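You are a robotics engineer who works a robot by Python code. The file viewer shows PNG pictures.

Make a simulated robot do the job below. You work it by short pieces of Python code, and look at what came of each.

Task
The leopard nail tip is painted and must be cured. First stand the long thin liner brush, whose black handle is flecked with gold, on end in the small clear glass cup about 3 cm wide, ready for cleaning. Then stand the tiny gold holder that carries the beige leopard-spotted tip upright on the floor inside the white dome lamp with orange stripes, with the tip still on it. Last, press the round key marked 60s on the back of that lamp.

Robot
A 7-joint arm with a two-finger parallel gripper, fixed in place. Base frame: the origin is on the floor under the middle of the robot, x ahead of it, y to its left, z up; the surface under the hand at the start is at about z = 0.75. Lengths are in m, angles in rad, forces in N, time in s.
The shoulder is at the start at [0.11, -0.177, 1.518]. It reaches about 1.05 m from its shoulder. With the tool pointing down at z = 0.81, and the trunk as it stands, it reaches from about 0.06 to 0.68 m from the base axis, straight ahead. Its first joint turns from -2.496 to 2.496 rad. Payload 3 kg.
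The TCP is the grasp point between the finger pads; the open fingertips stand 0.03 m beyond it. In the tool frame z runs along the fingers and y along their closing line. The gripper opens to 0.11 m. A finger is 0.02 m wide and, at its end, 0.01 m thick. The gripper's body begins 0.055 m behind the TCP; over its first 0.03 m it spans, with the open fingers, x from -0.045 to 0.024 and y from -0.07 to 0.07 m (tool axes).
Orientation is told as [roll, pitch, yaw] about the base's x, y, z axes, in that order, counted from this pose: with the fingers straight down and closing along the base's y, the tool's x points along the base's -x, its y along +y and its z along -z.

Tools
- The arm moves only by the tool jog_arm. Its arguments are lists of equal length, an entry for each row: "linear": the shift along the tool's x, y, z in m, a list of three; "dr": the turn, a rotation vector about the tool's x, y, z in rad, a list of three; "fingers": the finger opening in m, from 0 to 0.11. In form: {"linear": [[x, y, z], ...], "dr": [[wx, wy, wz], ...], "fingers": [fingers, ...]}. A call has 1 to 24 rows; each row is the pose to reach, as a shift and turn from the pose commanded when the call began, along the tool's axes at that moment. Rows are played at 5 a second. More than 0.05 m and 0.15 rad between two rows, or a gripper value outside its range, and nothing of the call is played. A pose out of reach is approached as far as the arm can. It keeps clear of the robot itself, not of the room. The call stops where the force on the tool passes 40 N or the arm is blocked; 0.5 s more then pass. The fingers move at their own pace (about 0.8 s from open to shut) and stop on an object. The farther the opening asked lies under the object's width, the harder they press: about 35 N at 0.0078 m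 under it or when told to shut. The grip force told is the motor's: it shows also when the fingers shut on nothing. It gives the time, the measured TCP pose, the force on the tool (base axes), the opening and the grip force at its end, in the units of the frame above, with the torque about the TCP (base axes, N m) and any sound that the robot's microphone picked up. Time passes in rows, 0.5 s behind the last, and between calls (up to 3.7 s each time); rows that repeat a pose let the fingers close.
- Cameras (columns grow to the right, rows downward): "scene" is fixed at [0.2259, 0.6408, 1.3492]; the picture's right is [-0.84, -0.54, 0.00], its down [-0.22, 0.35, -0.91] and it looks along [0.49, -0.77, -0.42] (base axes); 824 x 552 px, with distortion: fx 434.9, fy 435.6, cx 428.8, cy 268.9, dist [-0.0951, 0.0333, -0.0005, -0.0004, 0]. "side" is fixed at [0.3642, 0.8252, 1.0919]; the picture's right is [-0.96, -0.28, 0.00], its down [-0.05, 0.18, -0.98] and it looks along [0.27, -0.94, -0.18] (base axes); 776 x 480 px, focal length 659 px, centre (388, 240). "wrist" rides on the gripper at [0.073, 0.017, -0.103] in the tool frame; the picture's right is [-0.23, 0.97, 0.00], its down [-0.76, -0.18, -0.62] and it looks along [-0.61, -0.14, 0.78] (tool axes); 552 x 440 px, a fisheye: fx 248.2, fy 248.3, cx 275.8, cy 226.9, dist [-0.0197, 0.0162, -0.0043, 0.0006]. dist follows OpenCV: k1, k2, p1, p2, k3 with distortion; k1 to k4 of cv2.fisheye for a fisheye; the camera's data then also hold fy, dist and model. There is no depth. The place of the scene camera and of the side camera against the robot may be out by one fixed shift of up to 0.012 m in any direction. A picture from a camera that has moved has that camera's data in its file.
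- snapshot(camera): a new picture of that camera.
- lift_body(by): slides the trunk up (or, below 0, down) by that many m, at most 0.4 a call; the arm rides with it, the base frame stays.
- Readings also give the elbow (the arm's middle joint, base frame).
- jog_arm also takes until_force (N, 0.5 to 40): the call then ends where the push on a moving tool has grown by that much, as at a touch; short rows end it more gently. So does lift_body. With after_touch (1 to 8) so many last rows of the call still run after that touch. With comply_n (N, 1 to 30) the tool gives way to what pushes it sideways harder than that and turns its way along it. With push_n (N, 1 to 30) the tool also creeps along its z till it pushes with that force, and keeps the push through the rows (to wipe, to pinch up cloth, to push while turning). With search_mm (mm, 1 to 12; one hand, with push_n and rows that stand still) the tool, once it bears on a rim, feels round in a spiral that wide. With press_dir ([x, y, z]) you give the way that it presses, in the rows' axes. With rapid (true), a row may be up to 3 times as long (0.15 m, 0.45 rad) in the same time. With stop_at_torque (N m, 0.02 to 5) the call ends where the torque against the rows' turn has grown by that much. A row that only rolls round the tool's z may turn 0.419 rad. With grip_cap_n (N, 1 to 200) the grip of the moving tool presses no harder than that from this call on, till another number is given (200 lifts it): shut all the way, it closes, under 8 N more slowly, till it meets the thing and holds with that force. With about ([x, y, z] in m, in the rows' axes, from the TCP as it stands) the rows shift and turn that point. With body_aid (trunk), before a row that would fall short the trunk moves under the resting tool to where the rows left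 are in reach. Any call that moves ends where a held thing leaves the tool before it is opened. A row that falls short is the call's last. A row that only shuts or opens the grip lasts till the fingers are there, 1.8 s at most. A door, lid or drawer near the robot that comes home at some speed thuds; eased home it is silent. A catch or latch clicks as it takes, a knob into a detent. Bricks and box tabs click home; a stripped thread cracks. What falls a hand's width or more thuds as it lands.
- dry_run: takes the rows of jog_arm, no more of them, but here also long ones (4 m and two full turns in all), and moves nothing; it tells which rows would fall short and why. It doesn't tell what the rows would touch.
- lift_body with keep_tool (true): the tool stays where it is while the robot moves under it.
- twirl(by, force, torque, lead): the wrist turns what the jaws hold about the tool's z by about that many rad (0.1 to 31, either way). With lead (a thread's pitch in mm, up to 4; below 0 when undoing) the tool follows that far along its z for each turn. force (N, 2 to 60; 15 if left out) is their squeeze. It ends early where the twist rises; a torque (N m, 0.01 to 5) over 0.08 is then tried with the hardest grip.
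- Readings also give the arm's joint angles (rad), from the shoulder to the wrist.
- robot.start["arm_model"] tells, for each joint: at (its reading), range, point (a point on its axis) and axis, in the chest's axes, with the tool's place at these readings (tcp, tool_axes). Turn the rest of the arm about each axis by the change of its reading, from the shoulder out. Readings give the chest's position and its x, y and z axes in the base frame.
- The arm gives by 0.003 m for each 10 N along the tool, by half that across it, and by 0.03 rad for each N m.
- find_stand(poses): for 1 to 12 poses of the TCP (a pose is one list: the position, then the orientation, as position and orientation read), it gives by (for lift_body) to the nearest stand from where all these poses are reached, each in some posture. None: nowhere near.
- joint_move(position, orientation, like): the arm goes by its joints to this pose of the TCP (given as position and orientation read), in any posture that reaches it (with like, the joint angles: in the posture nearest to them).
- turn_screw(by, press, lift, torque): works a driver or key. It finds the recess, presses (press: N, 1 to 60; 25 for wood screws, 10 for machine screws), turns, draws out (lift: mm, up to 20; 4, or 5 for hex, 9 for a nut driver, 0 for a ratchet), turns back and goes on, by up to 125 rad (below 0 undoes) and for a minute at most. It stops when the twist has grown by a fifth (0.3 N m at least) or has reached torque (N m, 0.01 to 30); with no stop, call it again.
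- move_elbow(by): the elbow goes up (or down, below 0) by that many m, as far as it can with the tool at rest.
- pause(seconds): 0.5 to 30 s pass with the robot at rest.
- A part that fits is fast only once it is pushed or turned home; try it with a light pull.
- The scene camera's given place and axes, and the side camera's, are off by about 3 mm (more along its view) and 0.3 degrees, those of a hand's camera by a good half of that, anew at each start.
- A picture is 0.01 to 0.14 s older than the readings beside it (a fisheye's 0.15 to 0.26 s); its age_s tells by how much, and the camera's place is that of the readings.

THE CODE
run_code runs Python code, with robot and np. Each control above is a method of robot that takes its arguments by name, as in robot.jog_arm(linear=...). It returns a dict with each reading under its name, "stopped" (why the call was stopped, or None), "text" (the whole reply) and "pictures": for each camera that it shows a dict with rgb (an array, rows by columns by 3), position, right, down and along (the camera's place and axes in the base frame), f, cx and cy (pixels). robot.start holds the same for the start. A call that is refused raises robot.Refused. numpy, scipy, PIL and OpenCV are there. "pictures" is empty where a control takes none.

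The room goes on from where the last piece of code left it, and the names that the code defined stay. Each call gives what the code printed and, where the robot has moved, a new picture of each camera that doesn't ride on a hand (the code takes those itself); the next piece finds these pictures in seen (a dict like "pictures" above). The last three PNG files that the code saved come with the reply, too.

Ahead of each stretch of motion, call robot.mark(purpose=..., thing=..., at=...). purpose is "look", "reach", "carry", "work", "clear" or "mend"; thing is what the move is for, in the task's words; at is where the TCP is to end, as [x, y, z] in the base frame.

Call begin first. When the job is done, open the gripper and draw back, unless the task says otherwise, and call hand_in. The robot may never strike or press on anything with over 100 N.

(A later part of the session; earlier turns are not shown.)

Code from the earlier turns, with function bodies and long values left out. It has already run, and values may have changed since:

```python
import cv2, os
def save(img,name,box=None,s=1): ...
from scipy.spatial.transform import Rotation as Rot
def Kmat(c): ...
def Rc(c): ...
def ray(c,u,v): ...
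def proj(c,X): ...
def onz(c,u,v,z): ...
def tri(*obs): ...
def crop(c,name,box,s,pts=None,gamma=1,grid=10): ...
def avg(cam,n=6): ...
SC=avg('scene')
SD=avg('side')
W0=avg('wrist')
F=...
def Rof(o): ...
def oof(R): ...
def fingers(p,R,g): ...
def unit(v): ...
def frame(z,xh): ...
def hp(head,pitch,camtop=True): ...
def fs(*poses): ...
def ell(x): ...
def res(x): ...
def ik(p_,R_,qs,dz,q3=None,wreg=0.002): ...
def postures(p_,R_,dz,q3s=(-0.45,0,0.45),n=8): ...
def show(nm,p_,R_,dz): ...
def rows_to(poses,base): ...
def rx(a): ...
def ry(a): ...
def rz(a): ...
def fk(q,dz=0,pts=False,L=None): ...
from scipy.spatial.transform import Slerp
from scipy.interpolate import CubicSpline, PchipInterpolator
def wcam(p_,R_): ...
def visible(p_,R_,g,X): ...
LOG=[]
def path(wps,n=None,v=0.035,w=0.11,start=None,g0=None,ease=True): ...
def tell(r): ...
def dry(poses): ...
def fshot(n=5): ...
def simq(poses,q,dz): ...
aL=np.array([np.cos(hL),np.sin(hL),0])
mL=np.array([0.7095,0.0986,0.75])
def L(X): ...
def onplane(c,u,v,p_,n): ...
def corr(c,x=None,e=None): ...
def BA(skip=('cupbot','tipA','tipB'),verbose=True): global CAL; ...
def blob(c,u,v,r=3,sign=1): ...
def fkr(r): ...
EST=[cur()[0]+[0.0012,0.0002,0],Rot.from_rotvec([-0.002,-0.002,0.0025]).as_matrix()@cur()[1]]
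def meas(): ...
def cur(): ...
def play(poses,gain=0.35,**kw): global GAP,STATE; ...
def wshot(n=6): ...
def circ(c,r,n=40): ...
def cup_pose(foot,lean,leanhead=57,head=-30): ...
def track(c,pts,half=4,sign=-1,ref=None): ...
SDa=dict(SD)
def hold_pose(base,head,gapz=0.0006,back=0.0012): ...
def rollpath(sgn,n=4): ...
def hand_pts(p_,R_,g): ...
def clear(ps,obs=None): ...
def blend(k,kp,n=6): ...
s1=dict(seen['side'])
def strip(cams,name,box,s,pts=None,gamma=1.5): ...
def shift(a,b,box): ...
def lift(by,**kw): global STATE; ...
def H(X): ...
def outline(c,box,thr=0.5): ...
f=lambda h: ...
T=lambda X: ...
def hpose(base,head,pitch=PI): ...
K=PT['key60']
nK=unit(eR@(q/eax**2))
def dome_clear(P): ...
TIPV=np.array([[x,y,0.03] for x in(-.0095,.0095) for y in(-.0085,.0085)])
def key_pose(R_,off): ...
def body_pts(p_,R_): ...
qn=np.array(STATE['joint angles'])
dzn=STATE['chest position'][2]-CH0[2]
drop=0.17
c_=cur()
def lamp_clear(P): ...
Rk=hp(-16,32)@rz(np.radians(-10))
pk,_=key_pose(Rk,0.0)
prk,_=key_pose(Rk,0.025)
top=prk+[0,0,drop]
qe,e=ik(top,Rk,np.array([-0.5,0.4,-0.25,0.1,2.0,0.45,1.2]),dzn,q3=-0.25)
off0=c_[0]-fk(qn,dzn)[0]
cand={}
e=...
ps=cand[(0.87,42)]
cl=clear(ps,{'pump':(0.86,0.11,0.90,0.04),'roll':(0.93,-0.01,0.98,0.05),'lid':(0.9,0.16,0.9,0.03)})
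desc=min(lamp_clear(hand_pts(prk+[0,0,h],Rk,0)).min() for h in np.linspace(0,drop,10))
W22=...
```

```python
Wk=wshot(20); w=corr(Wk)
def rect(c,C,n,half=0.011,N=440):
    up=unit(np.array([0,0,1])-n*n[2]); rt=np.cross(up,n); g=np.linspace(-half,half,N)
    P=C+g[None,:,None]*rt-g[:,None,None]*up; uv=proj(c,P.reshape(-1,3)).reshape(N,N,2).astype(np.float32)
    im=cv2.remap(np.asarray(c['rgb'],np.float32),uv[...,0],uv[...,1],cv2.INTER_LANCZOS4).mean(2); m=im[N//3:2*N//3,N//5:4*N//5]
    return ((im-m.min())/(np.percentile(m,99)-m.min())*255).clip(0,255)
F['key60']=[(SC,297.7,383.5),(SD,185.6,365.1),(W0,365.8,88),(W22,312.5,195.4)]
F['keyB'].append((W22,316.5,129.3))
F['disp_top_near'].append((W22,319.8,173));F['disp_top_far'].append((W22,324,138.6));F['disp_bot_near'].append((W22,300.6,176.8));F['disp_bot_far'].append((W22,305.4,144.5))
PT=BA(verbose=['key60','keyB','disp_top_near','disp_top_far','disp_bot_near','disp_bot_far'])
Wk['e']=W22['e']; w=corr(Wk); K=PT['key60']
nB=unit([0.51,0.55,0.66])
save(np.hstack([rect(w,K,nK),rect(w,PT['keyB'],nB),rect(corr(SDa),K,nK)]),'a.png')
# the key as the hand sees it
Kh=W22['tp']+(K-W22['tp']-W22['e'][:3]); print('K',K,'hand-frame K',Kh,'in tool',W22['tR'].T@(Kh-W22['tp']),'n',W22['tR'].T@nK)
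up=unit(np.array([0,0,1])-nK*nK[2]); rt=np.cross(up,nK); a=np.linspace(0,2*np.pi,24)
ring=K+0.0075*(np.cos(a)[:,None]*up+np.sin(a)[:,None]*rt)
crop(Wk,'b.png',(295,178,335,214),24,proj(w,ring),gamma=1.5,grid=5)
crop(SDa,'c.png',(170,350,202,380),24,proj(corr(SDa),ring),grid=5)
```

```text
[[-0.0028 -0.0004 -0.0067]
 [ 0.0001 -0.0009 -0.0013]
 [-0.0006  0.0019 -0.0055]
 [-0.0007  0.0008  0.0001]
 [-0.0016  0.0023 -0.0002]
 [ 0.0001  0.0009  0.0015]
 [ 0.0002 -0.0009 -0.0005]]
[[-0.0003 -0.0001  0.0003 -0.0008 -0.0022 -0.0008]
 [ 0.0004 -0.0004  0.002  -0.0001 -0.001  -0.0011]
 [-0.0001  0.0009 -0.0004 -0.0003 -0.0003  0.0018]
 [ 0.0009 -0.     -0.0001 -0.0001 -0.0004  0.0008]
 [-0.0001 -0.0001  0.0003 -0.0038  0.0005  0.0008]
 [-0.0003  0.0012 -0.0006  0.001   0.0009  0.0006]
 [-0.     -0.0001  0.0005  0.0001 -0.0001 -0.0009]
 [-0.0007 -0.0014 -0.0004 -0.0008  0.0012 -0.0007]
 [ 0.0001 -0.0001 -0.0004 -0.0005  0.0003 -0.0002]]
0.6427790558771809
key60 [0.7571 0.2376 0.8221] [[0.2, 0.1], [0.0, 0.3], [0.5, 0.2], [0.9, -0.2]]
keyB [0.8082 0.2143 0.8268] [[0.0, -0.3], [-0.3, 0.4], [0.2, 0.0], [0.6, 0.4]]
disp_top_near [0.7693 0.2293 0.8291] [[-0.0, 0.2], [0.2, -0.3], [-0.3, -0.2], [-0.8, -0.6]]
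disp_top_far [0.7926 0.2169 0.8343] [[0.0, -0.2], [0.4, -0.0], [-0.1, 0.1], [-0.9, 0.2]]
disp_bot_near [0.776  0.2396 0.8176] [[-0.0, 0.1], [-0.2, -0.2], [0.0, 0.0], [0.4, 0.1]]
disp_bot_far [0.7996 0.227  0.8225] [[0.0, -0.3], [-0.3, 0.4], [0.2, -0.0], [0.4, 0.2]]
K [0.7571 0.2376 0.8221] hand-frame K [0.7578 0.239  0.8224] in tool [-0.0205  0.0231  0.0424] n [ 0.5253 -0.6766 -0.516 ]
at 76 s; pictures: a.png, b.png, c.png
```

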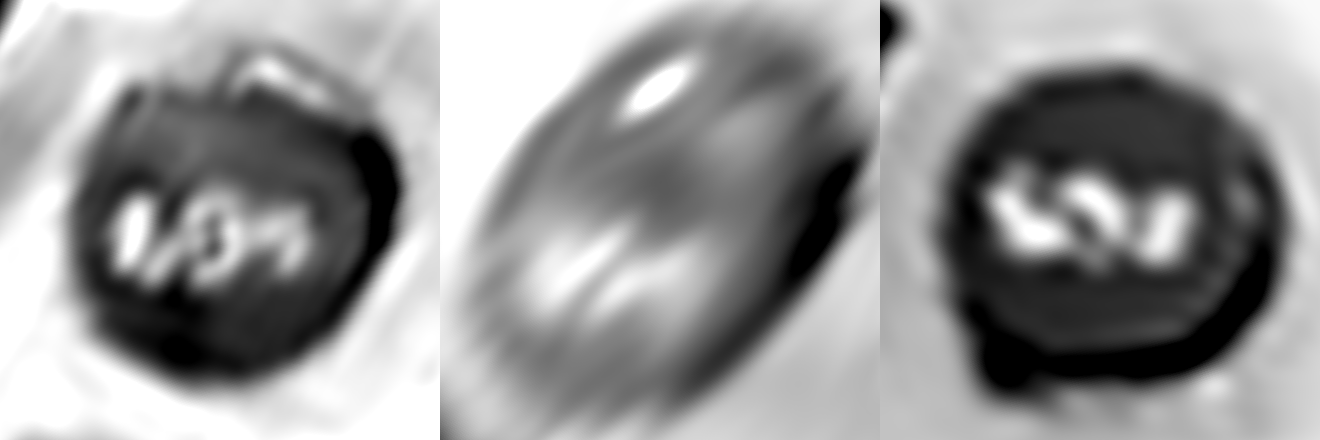

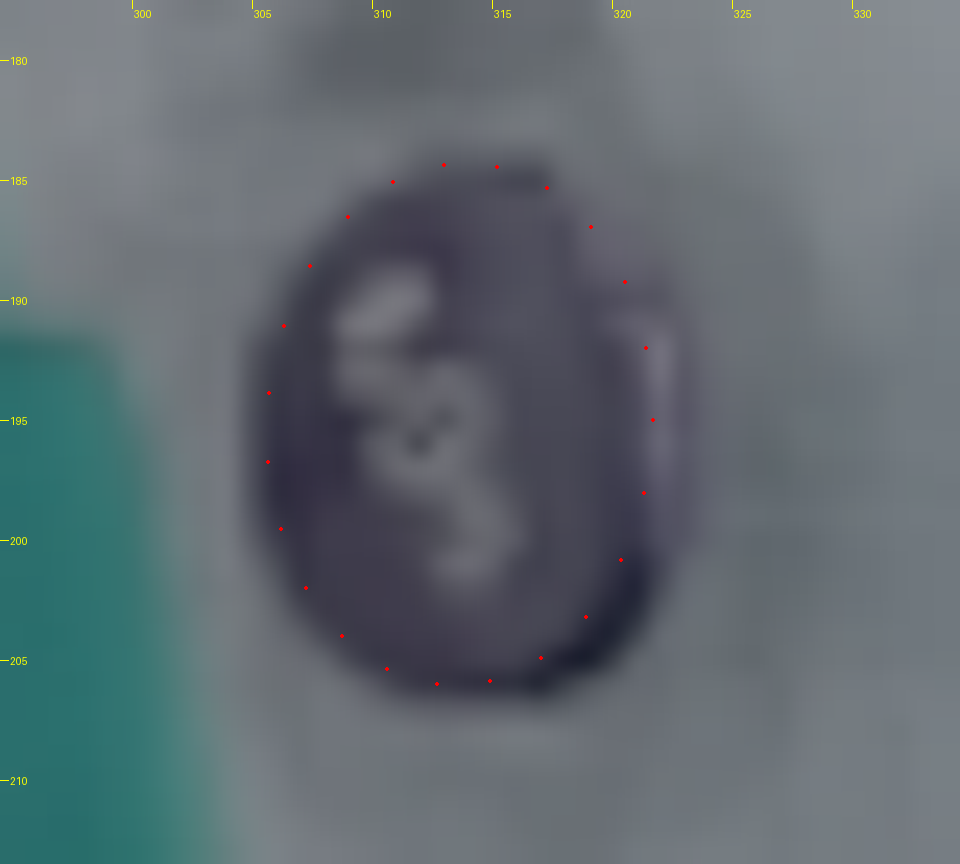

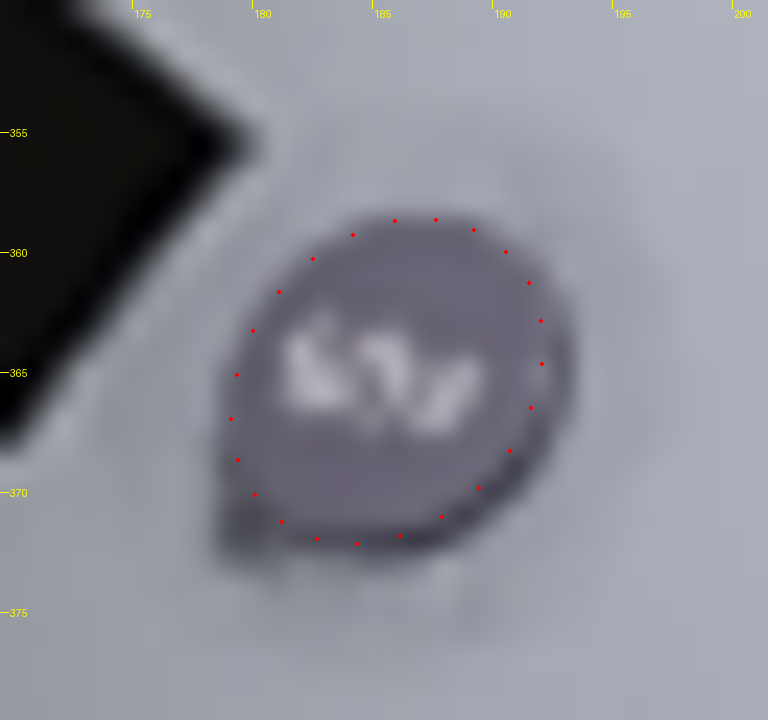

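```python
Kh=np.array([0.7579,0.2392,0.8225]); vT=np.array([-0.0095,0.0098,0.0293]); Rk=cur()[1]
dirp=unit(nK+np.array([0,0,0.2]))
kp=lambda off:(Kh+dirp*off-Rk@vT,Rk,0.0)
ps=path([kp(0.0045)],n=5)+[kp(0.0045-0.0007*i) for i in range(1,17)]
deep=0.0045-0.0007*16
ps+=[kp(deep+0.004),kp(deep+0.012),kp(deep+0.022)]
t=dry(ps); print(t,dome_clear(body_pts(*kp(-0.003)[:2])).min())
if t.startswith('every'):
    robot.mark(purpose='work',thing='60s key on the back of the lamp',at=kp(0)[0].tolist())
    r=robot.jog_arm(**rows_to(ps,cur()),until_force=3.5,after_touch=3); STATE=r; LOG.append(r); print(r['text']); GAP=0.0
    m=meas(); EST[0]=m[0]
    d=m[0]+Rk@vT-Kh; print('corner off key',d@dirp,'=> stop depth',d@dirp-0.022,'side',d-dirp*(d@dirp))
    W23=wshot(4)
    crop(W23,'a.png',(0,0,552,440),2,grid=50)
    crop(W23,'b.png',(260,115,360,225),9,grid=10)
```

```text
every row is in reach 0.014166811067361413
time_s: 80.2
position: [0.7396, 0.2702, 0.8602]
orientation: [0.274, 0.991, -3.097]
contact_force: [0.2, 0.3, -0.5]
moment: [0.01, 0.01, 0.01]
finger_gap: 0.0006
gripper_force: 0.0
joint angles: [-0.407, 0.476, -0.337, 0.012, 2.04, 0.452, 1.332]
elbow: [0.4118, 0.1534, 1.0162]
joints allow a turn about the tool's z of: [1.92, -4.538]
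a touch in row 16; it went on from row 22
trunk travel left (down, up): [-0.548, 0.342]
chest position: [0.0027, 0.0005, 1.1563]
chest axes: [[1.0, -0.0002, -0.0018], [0.0002, 1.0, -0.0003], [0.0018, 0.0003, 1.0]]
heard: click
corner off key 0.021326987131398946 => stop depth -0.0006730128686010528 side [-0.0012 -0.0005  0.0004]
at 80 s; pictures: scene, side, a.png, b.png
```

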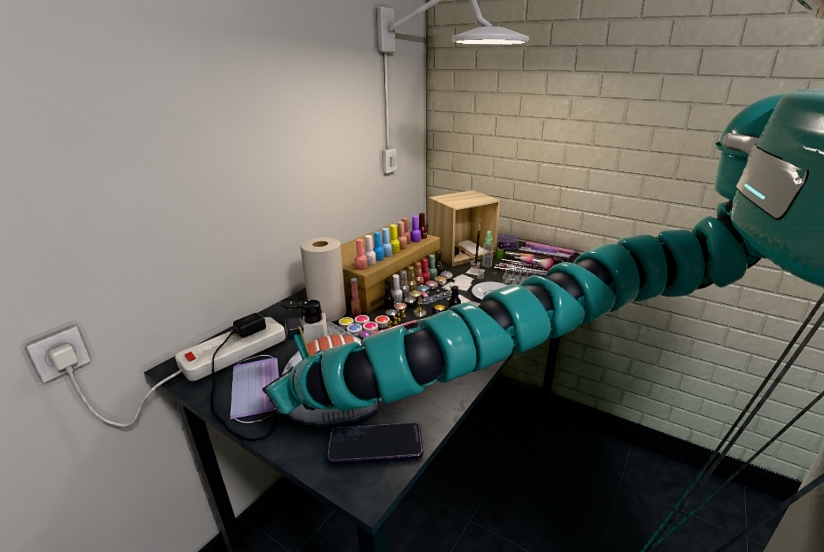

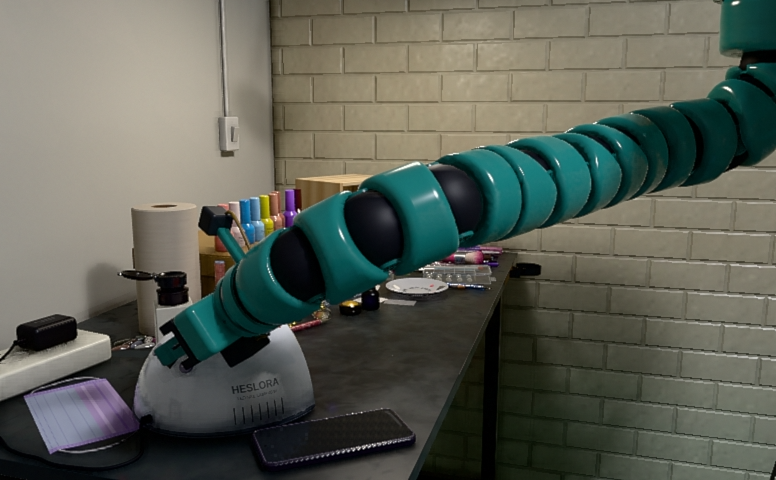

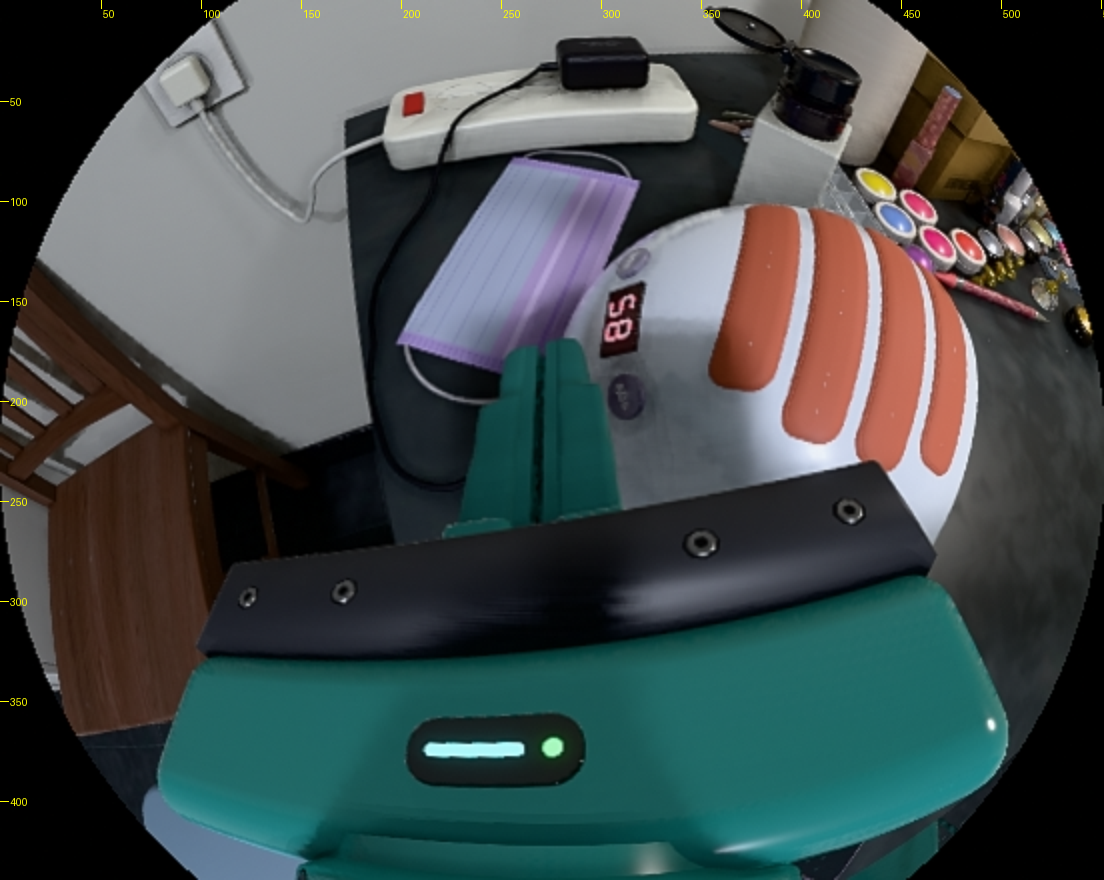

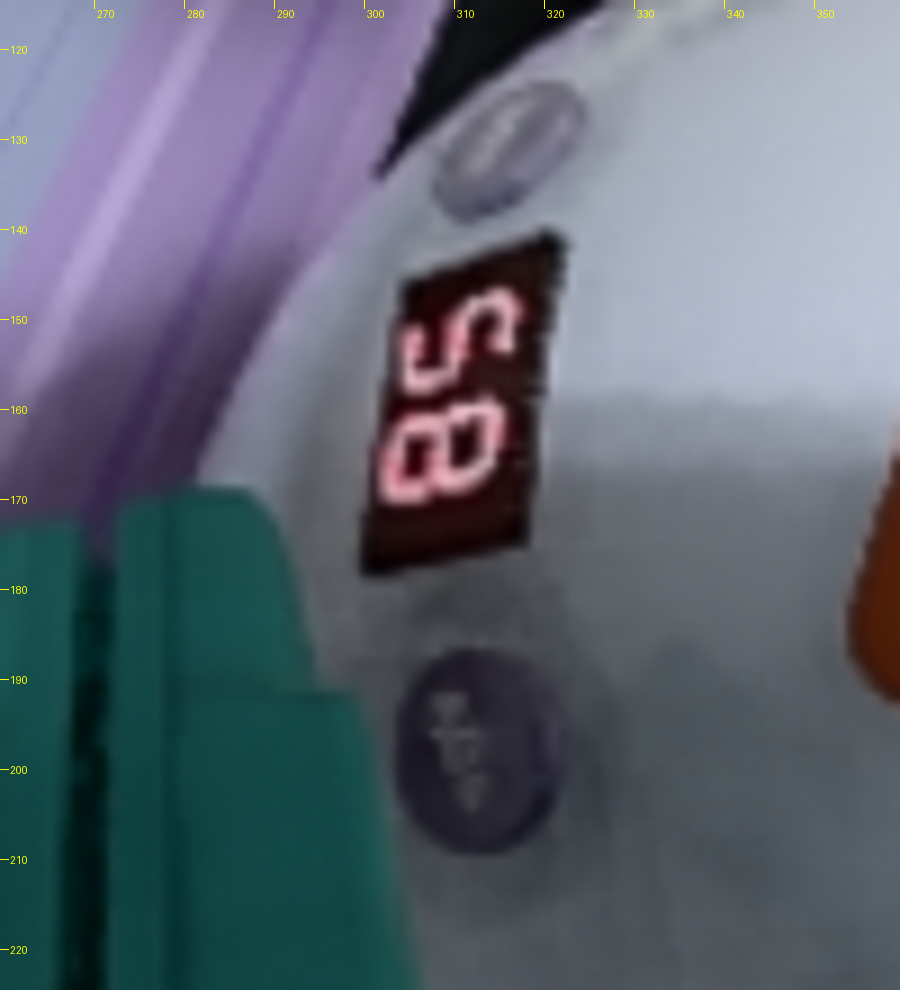

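```python
c_=cur(); end=c_[0]+np.array([-0.09,-0.01,0.19])
ps=path([(c_[0]+[-0.03,0.008,0.06],c_[1],0.01),(end,hp(-6,32)@rz(np.radians(-5)),0.11)],n=11)
t=dry(ps); cl=min(lamp_clear(hand_pts(a,b,g)).min() for a,b,g in ps); print(t,cl)
if t.startswith('every') and cl>0.012:
    robot.mark(purpose='clear',thing='lamp',at=end.tolist())
    play(ps)
    SCf,SDf=fshot(4); Wf=wshot(3)
    print('lamp shift px',shift(SD,SDf,(225,380,290,428)),'brush',shift(s1,SDf,(373,190,385,225)))
    crop(Wf,'a.png',(0,0,552,440),2,grid=50)
    strip([SC,SCf],'b.png',(420,195,580,355),4,gamma=1.3)
    strip([SD,SDf],'c.png',(120,170,500,470),2,gamma=1.2)
```

```text
every row is in reach 0.02324039434251989
{'stopped': None, 'time_s': 83.1, 'position': [0.6504, 0.2609, 1.0504], 'orientation': [0.147, 1.002, -3.081], 'contact_force': [0.3, 0.5, 0.4], 'moment': [-0.02, 0.04, -0.02], 'finger_gap': 0.1097, 'gripper_force': 0.0, 'joint angles': [-0.258, 0.401, -0.597, 0.237, 1.744, 0.571, 0.67], 'elbow': [0.3311, 0.1479, 1.0531], 'chest position': [0.0013, -0.0009, 1.1527]}
err mm [0.8 0.7 0.2] rad [-0.0048  0.004  -0.0054]
lamp shift px [-0.29 -0.07] brush [ 0.11 -0.01]
at 83 s; pictures: scene, side, a.png, b.png, c.png
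```

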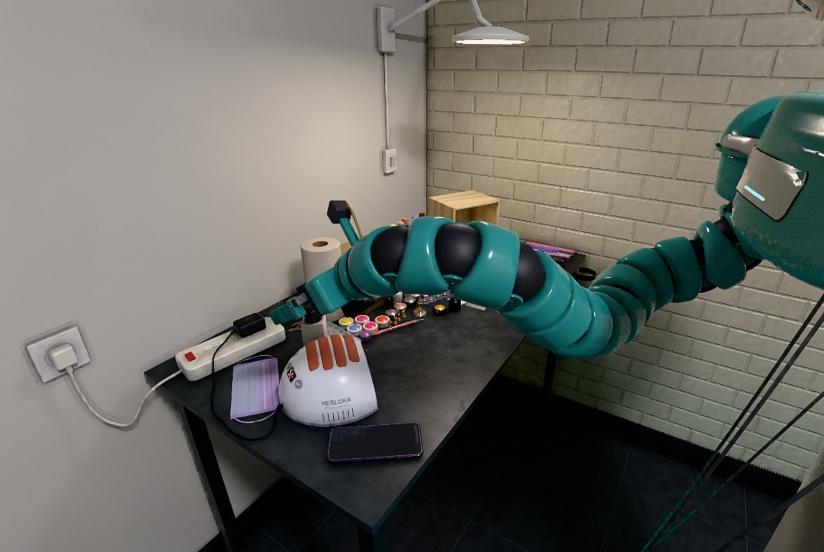

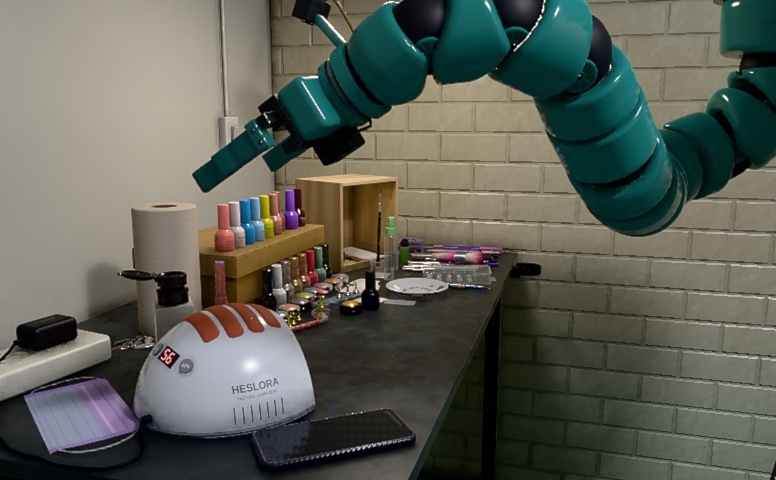

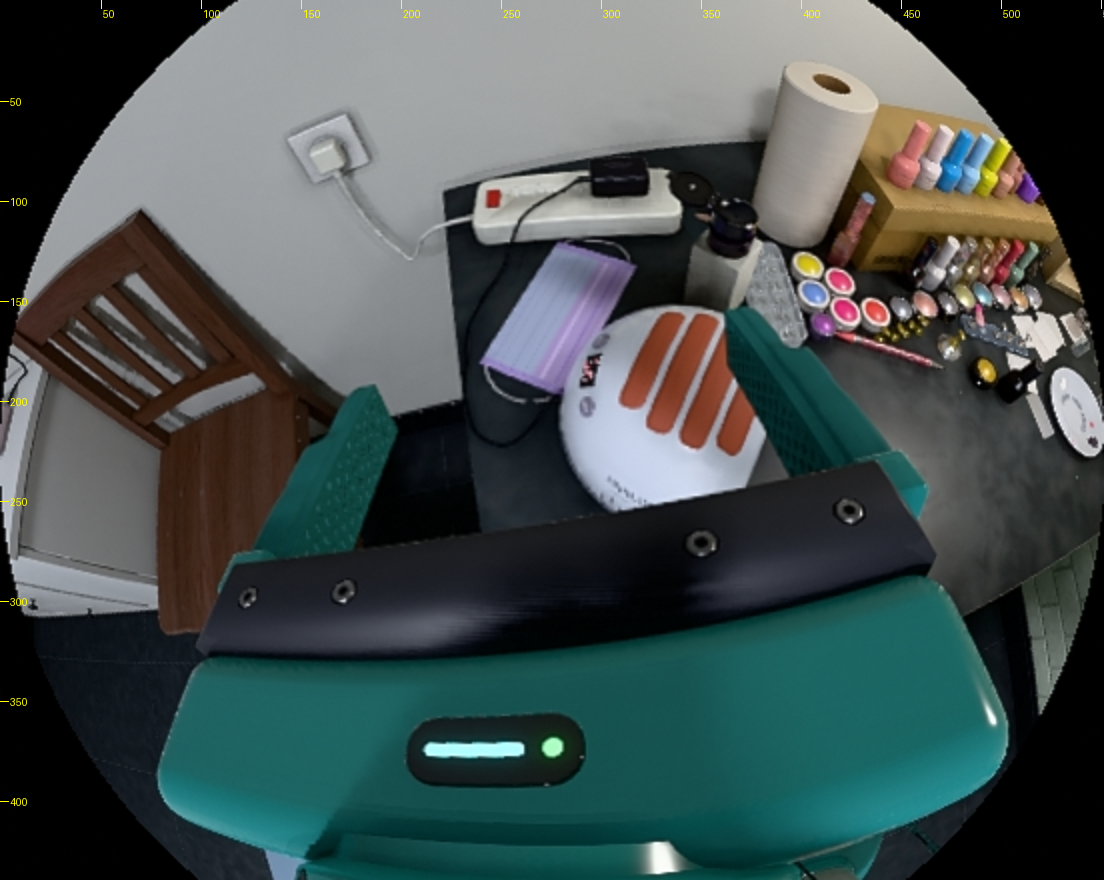

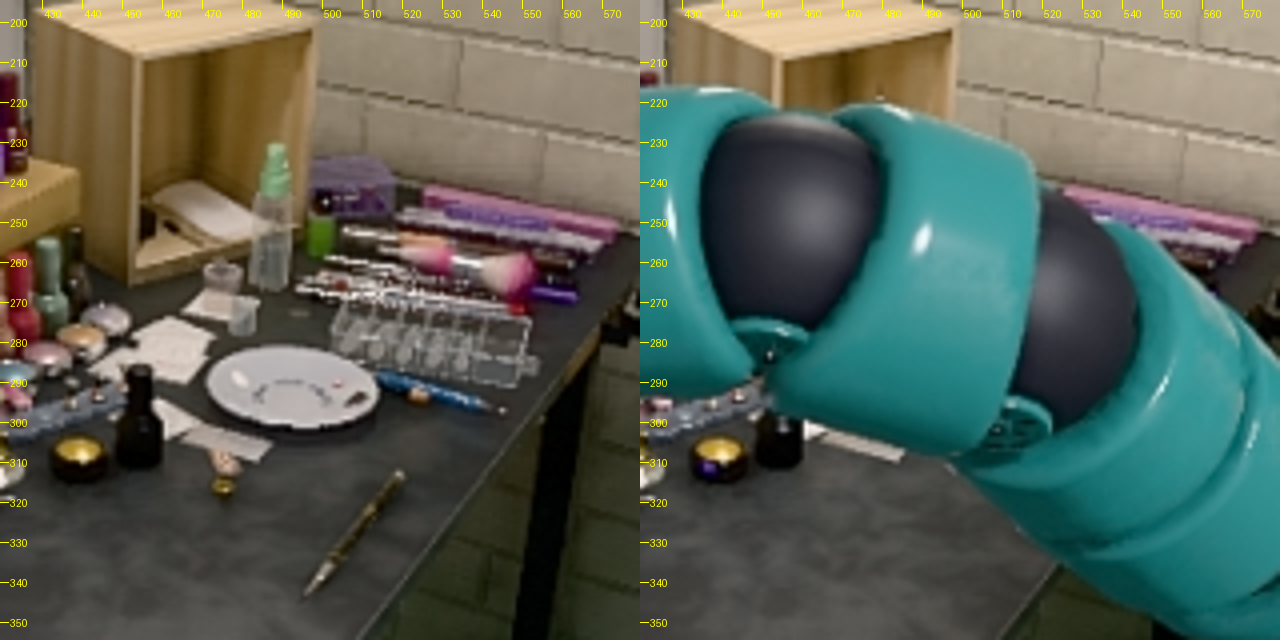

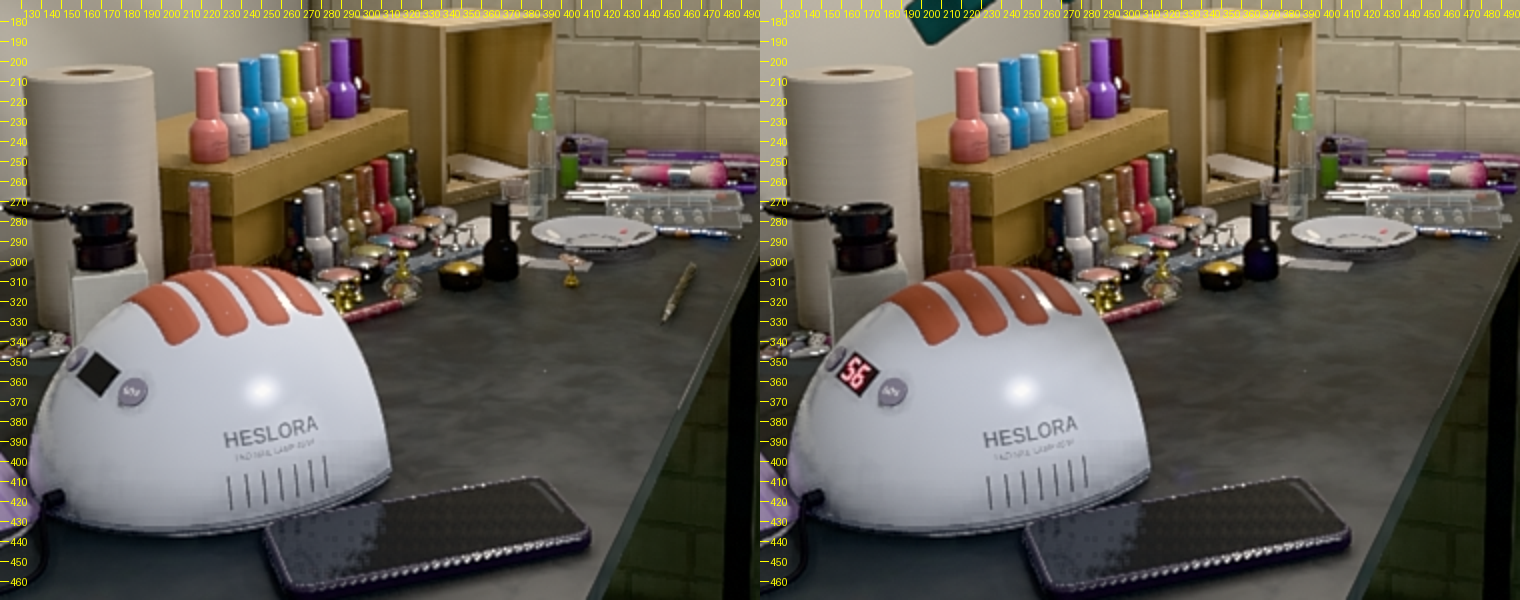

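Request:
hand_in()

```text
Handed in.
```

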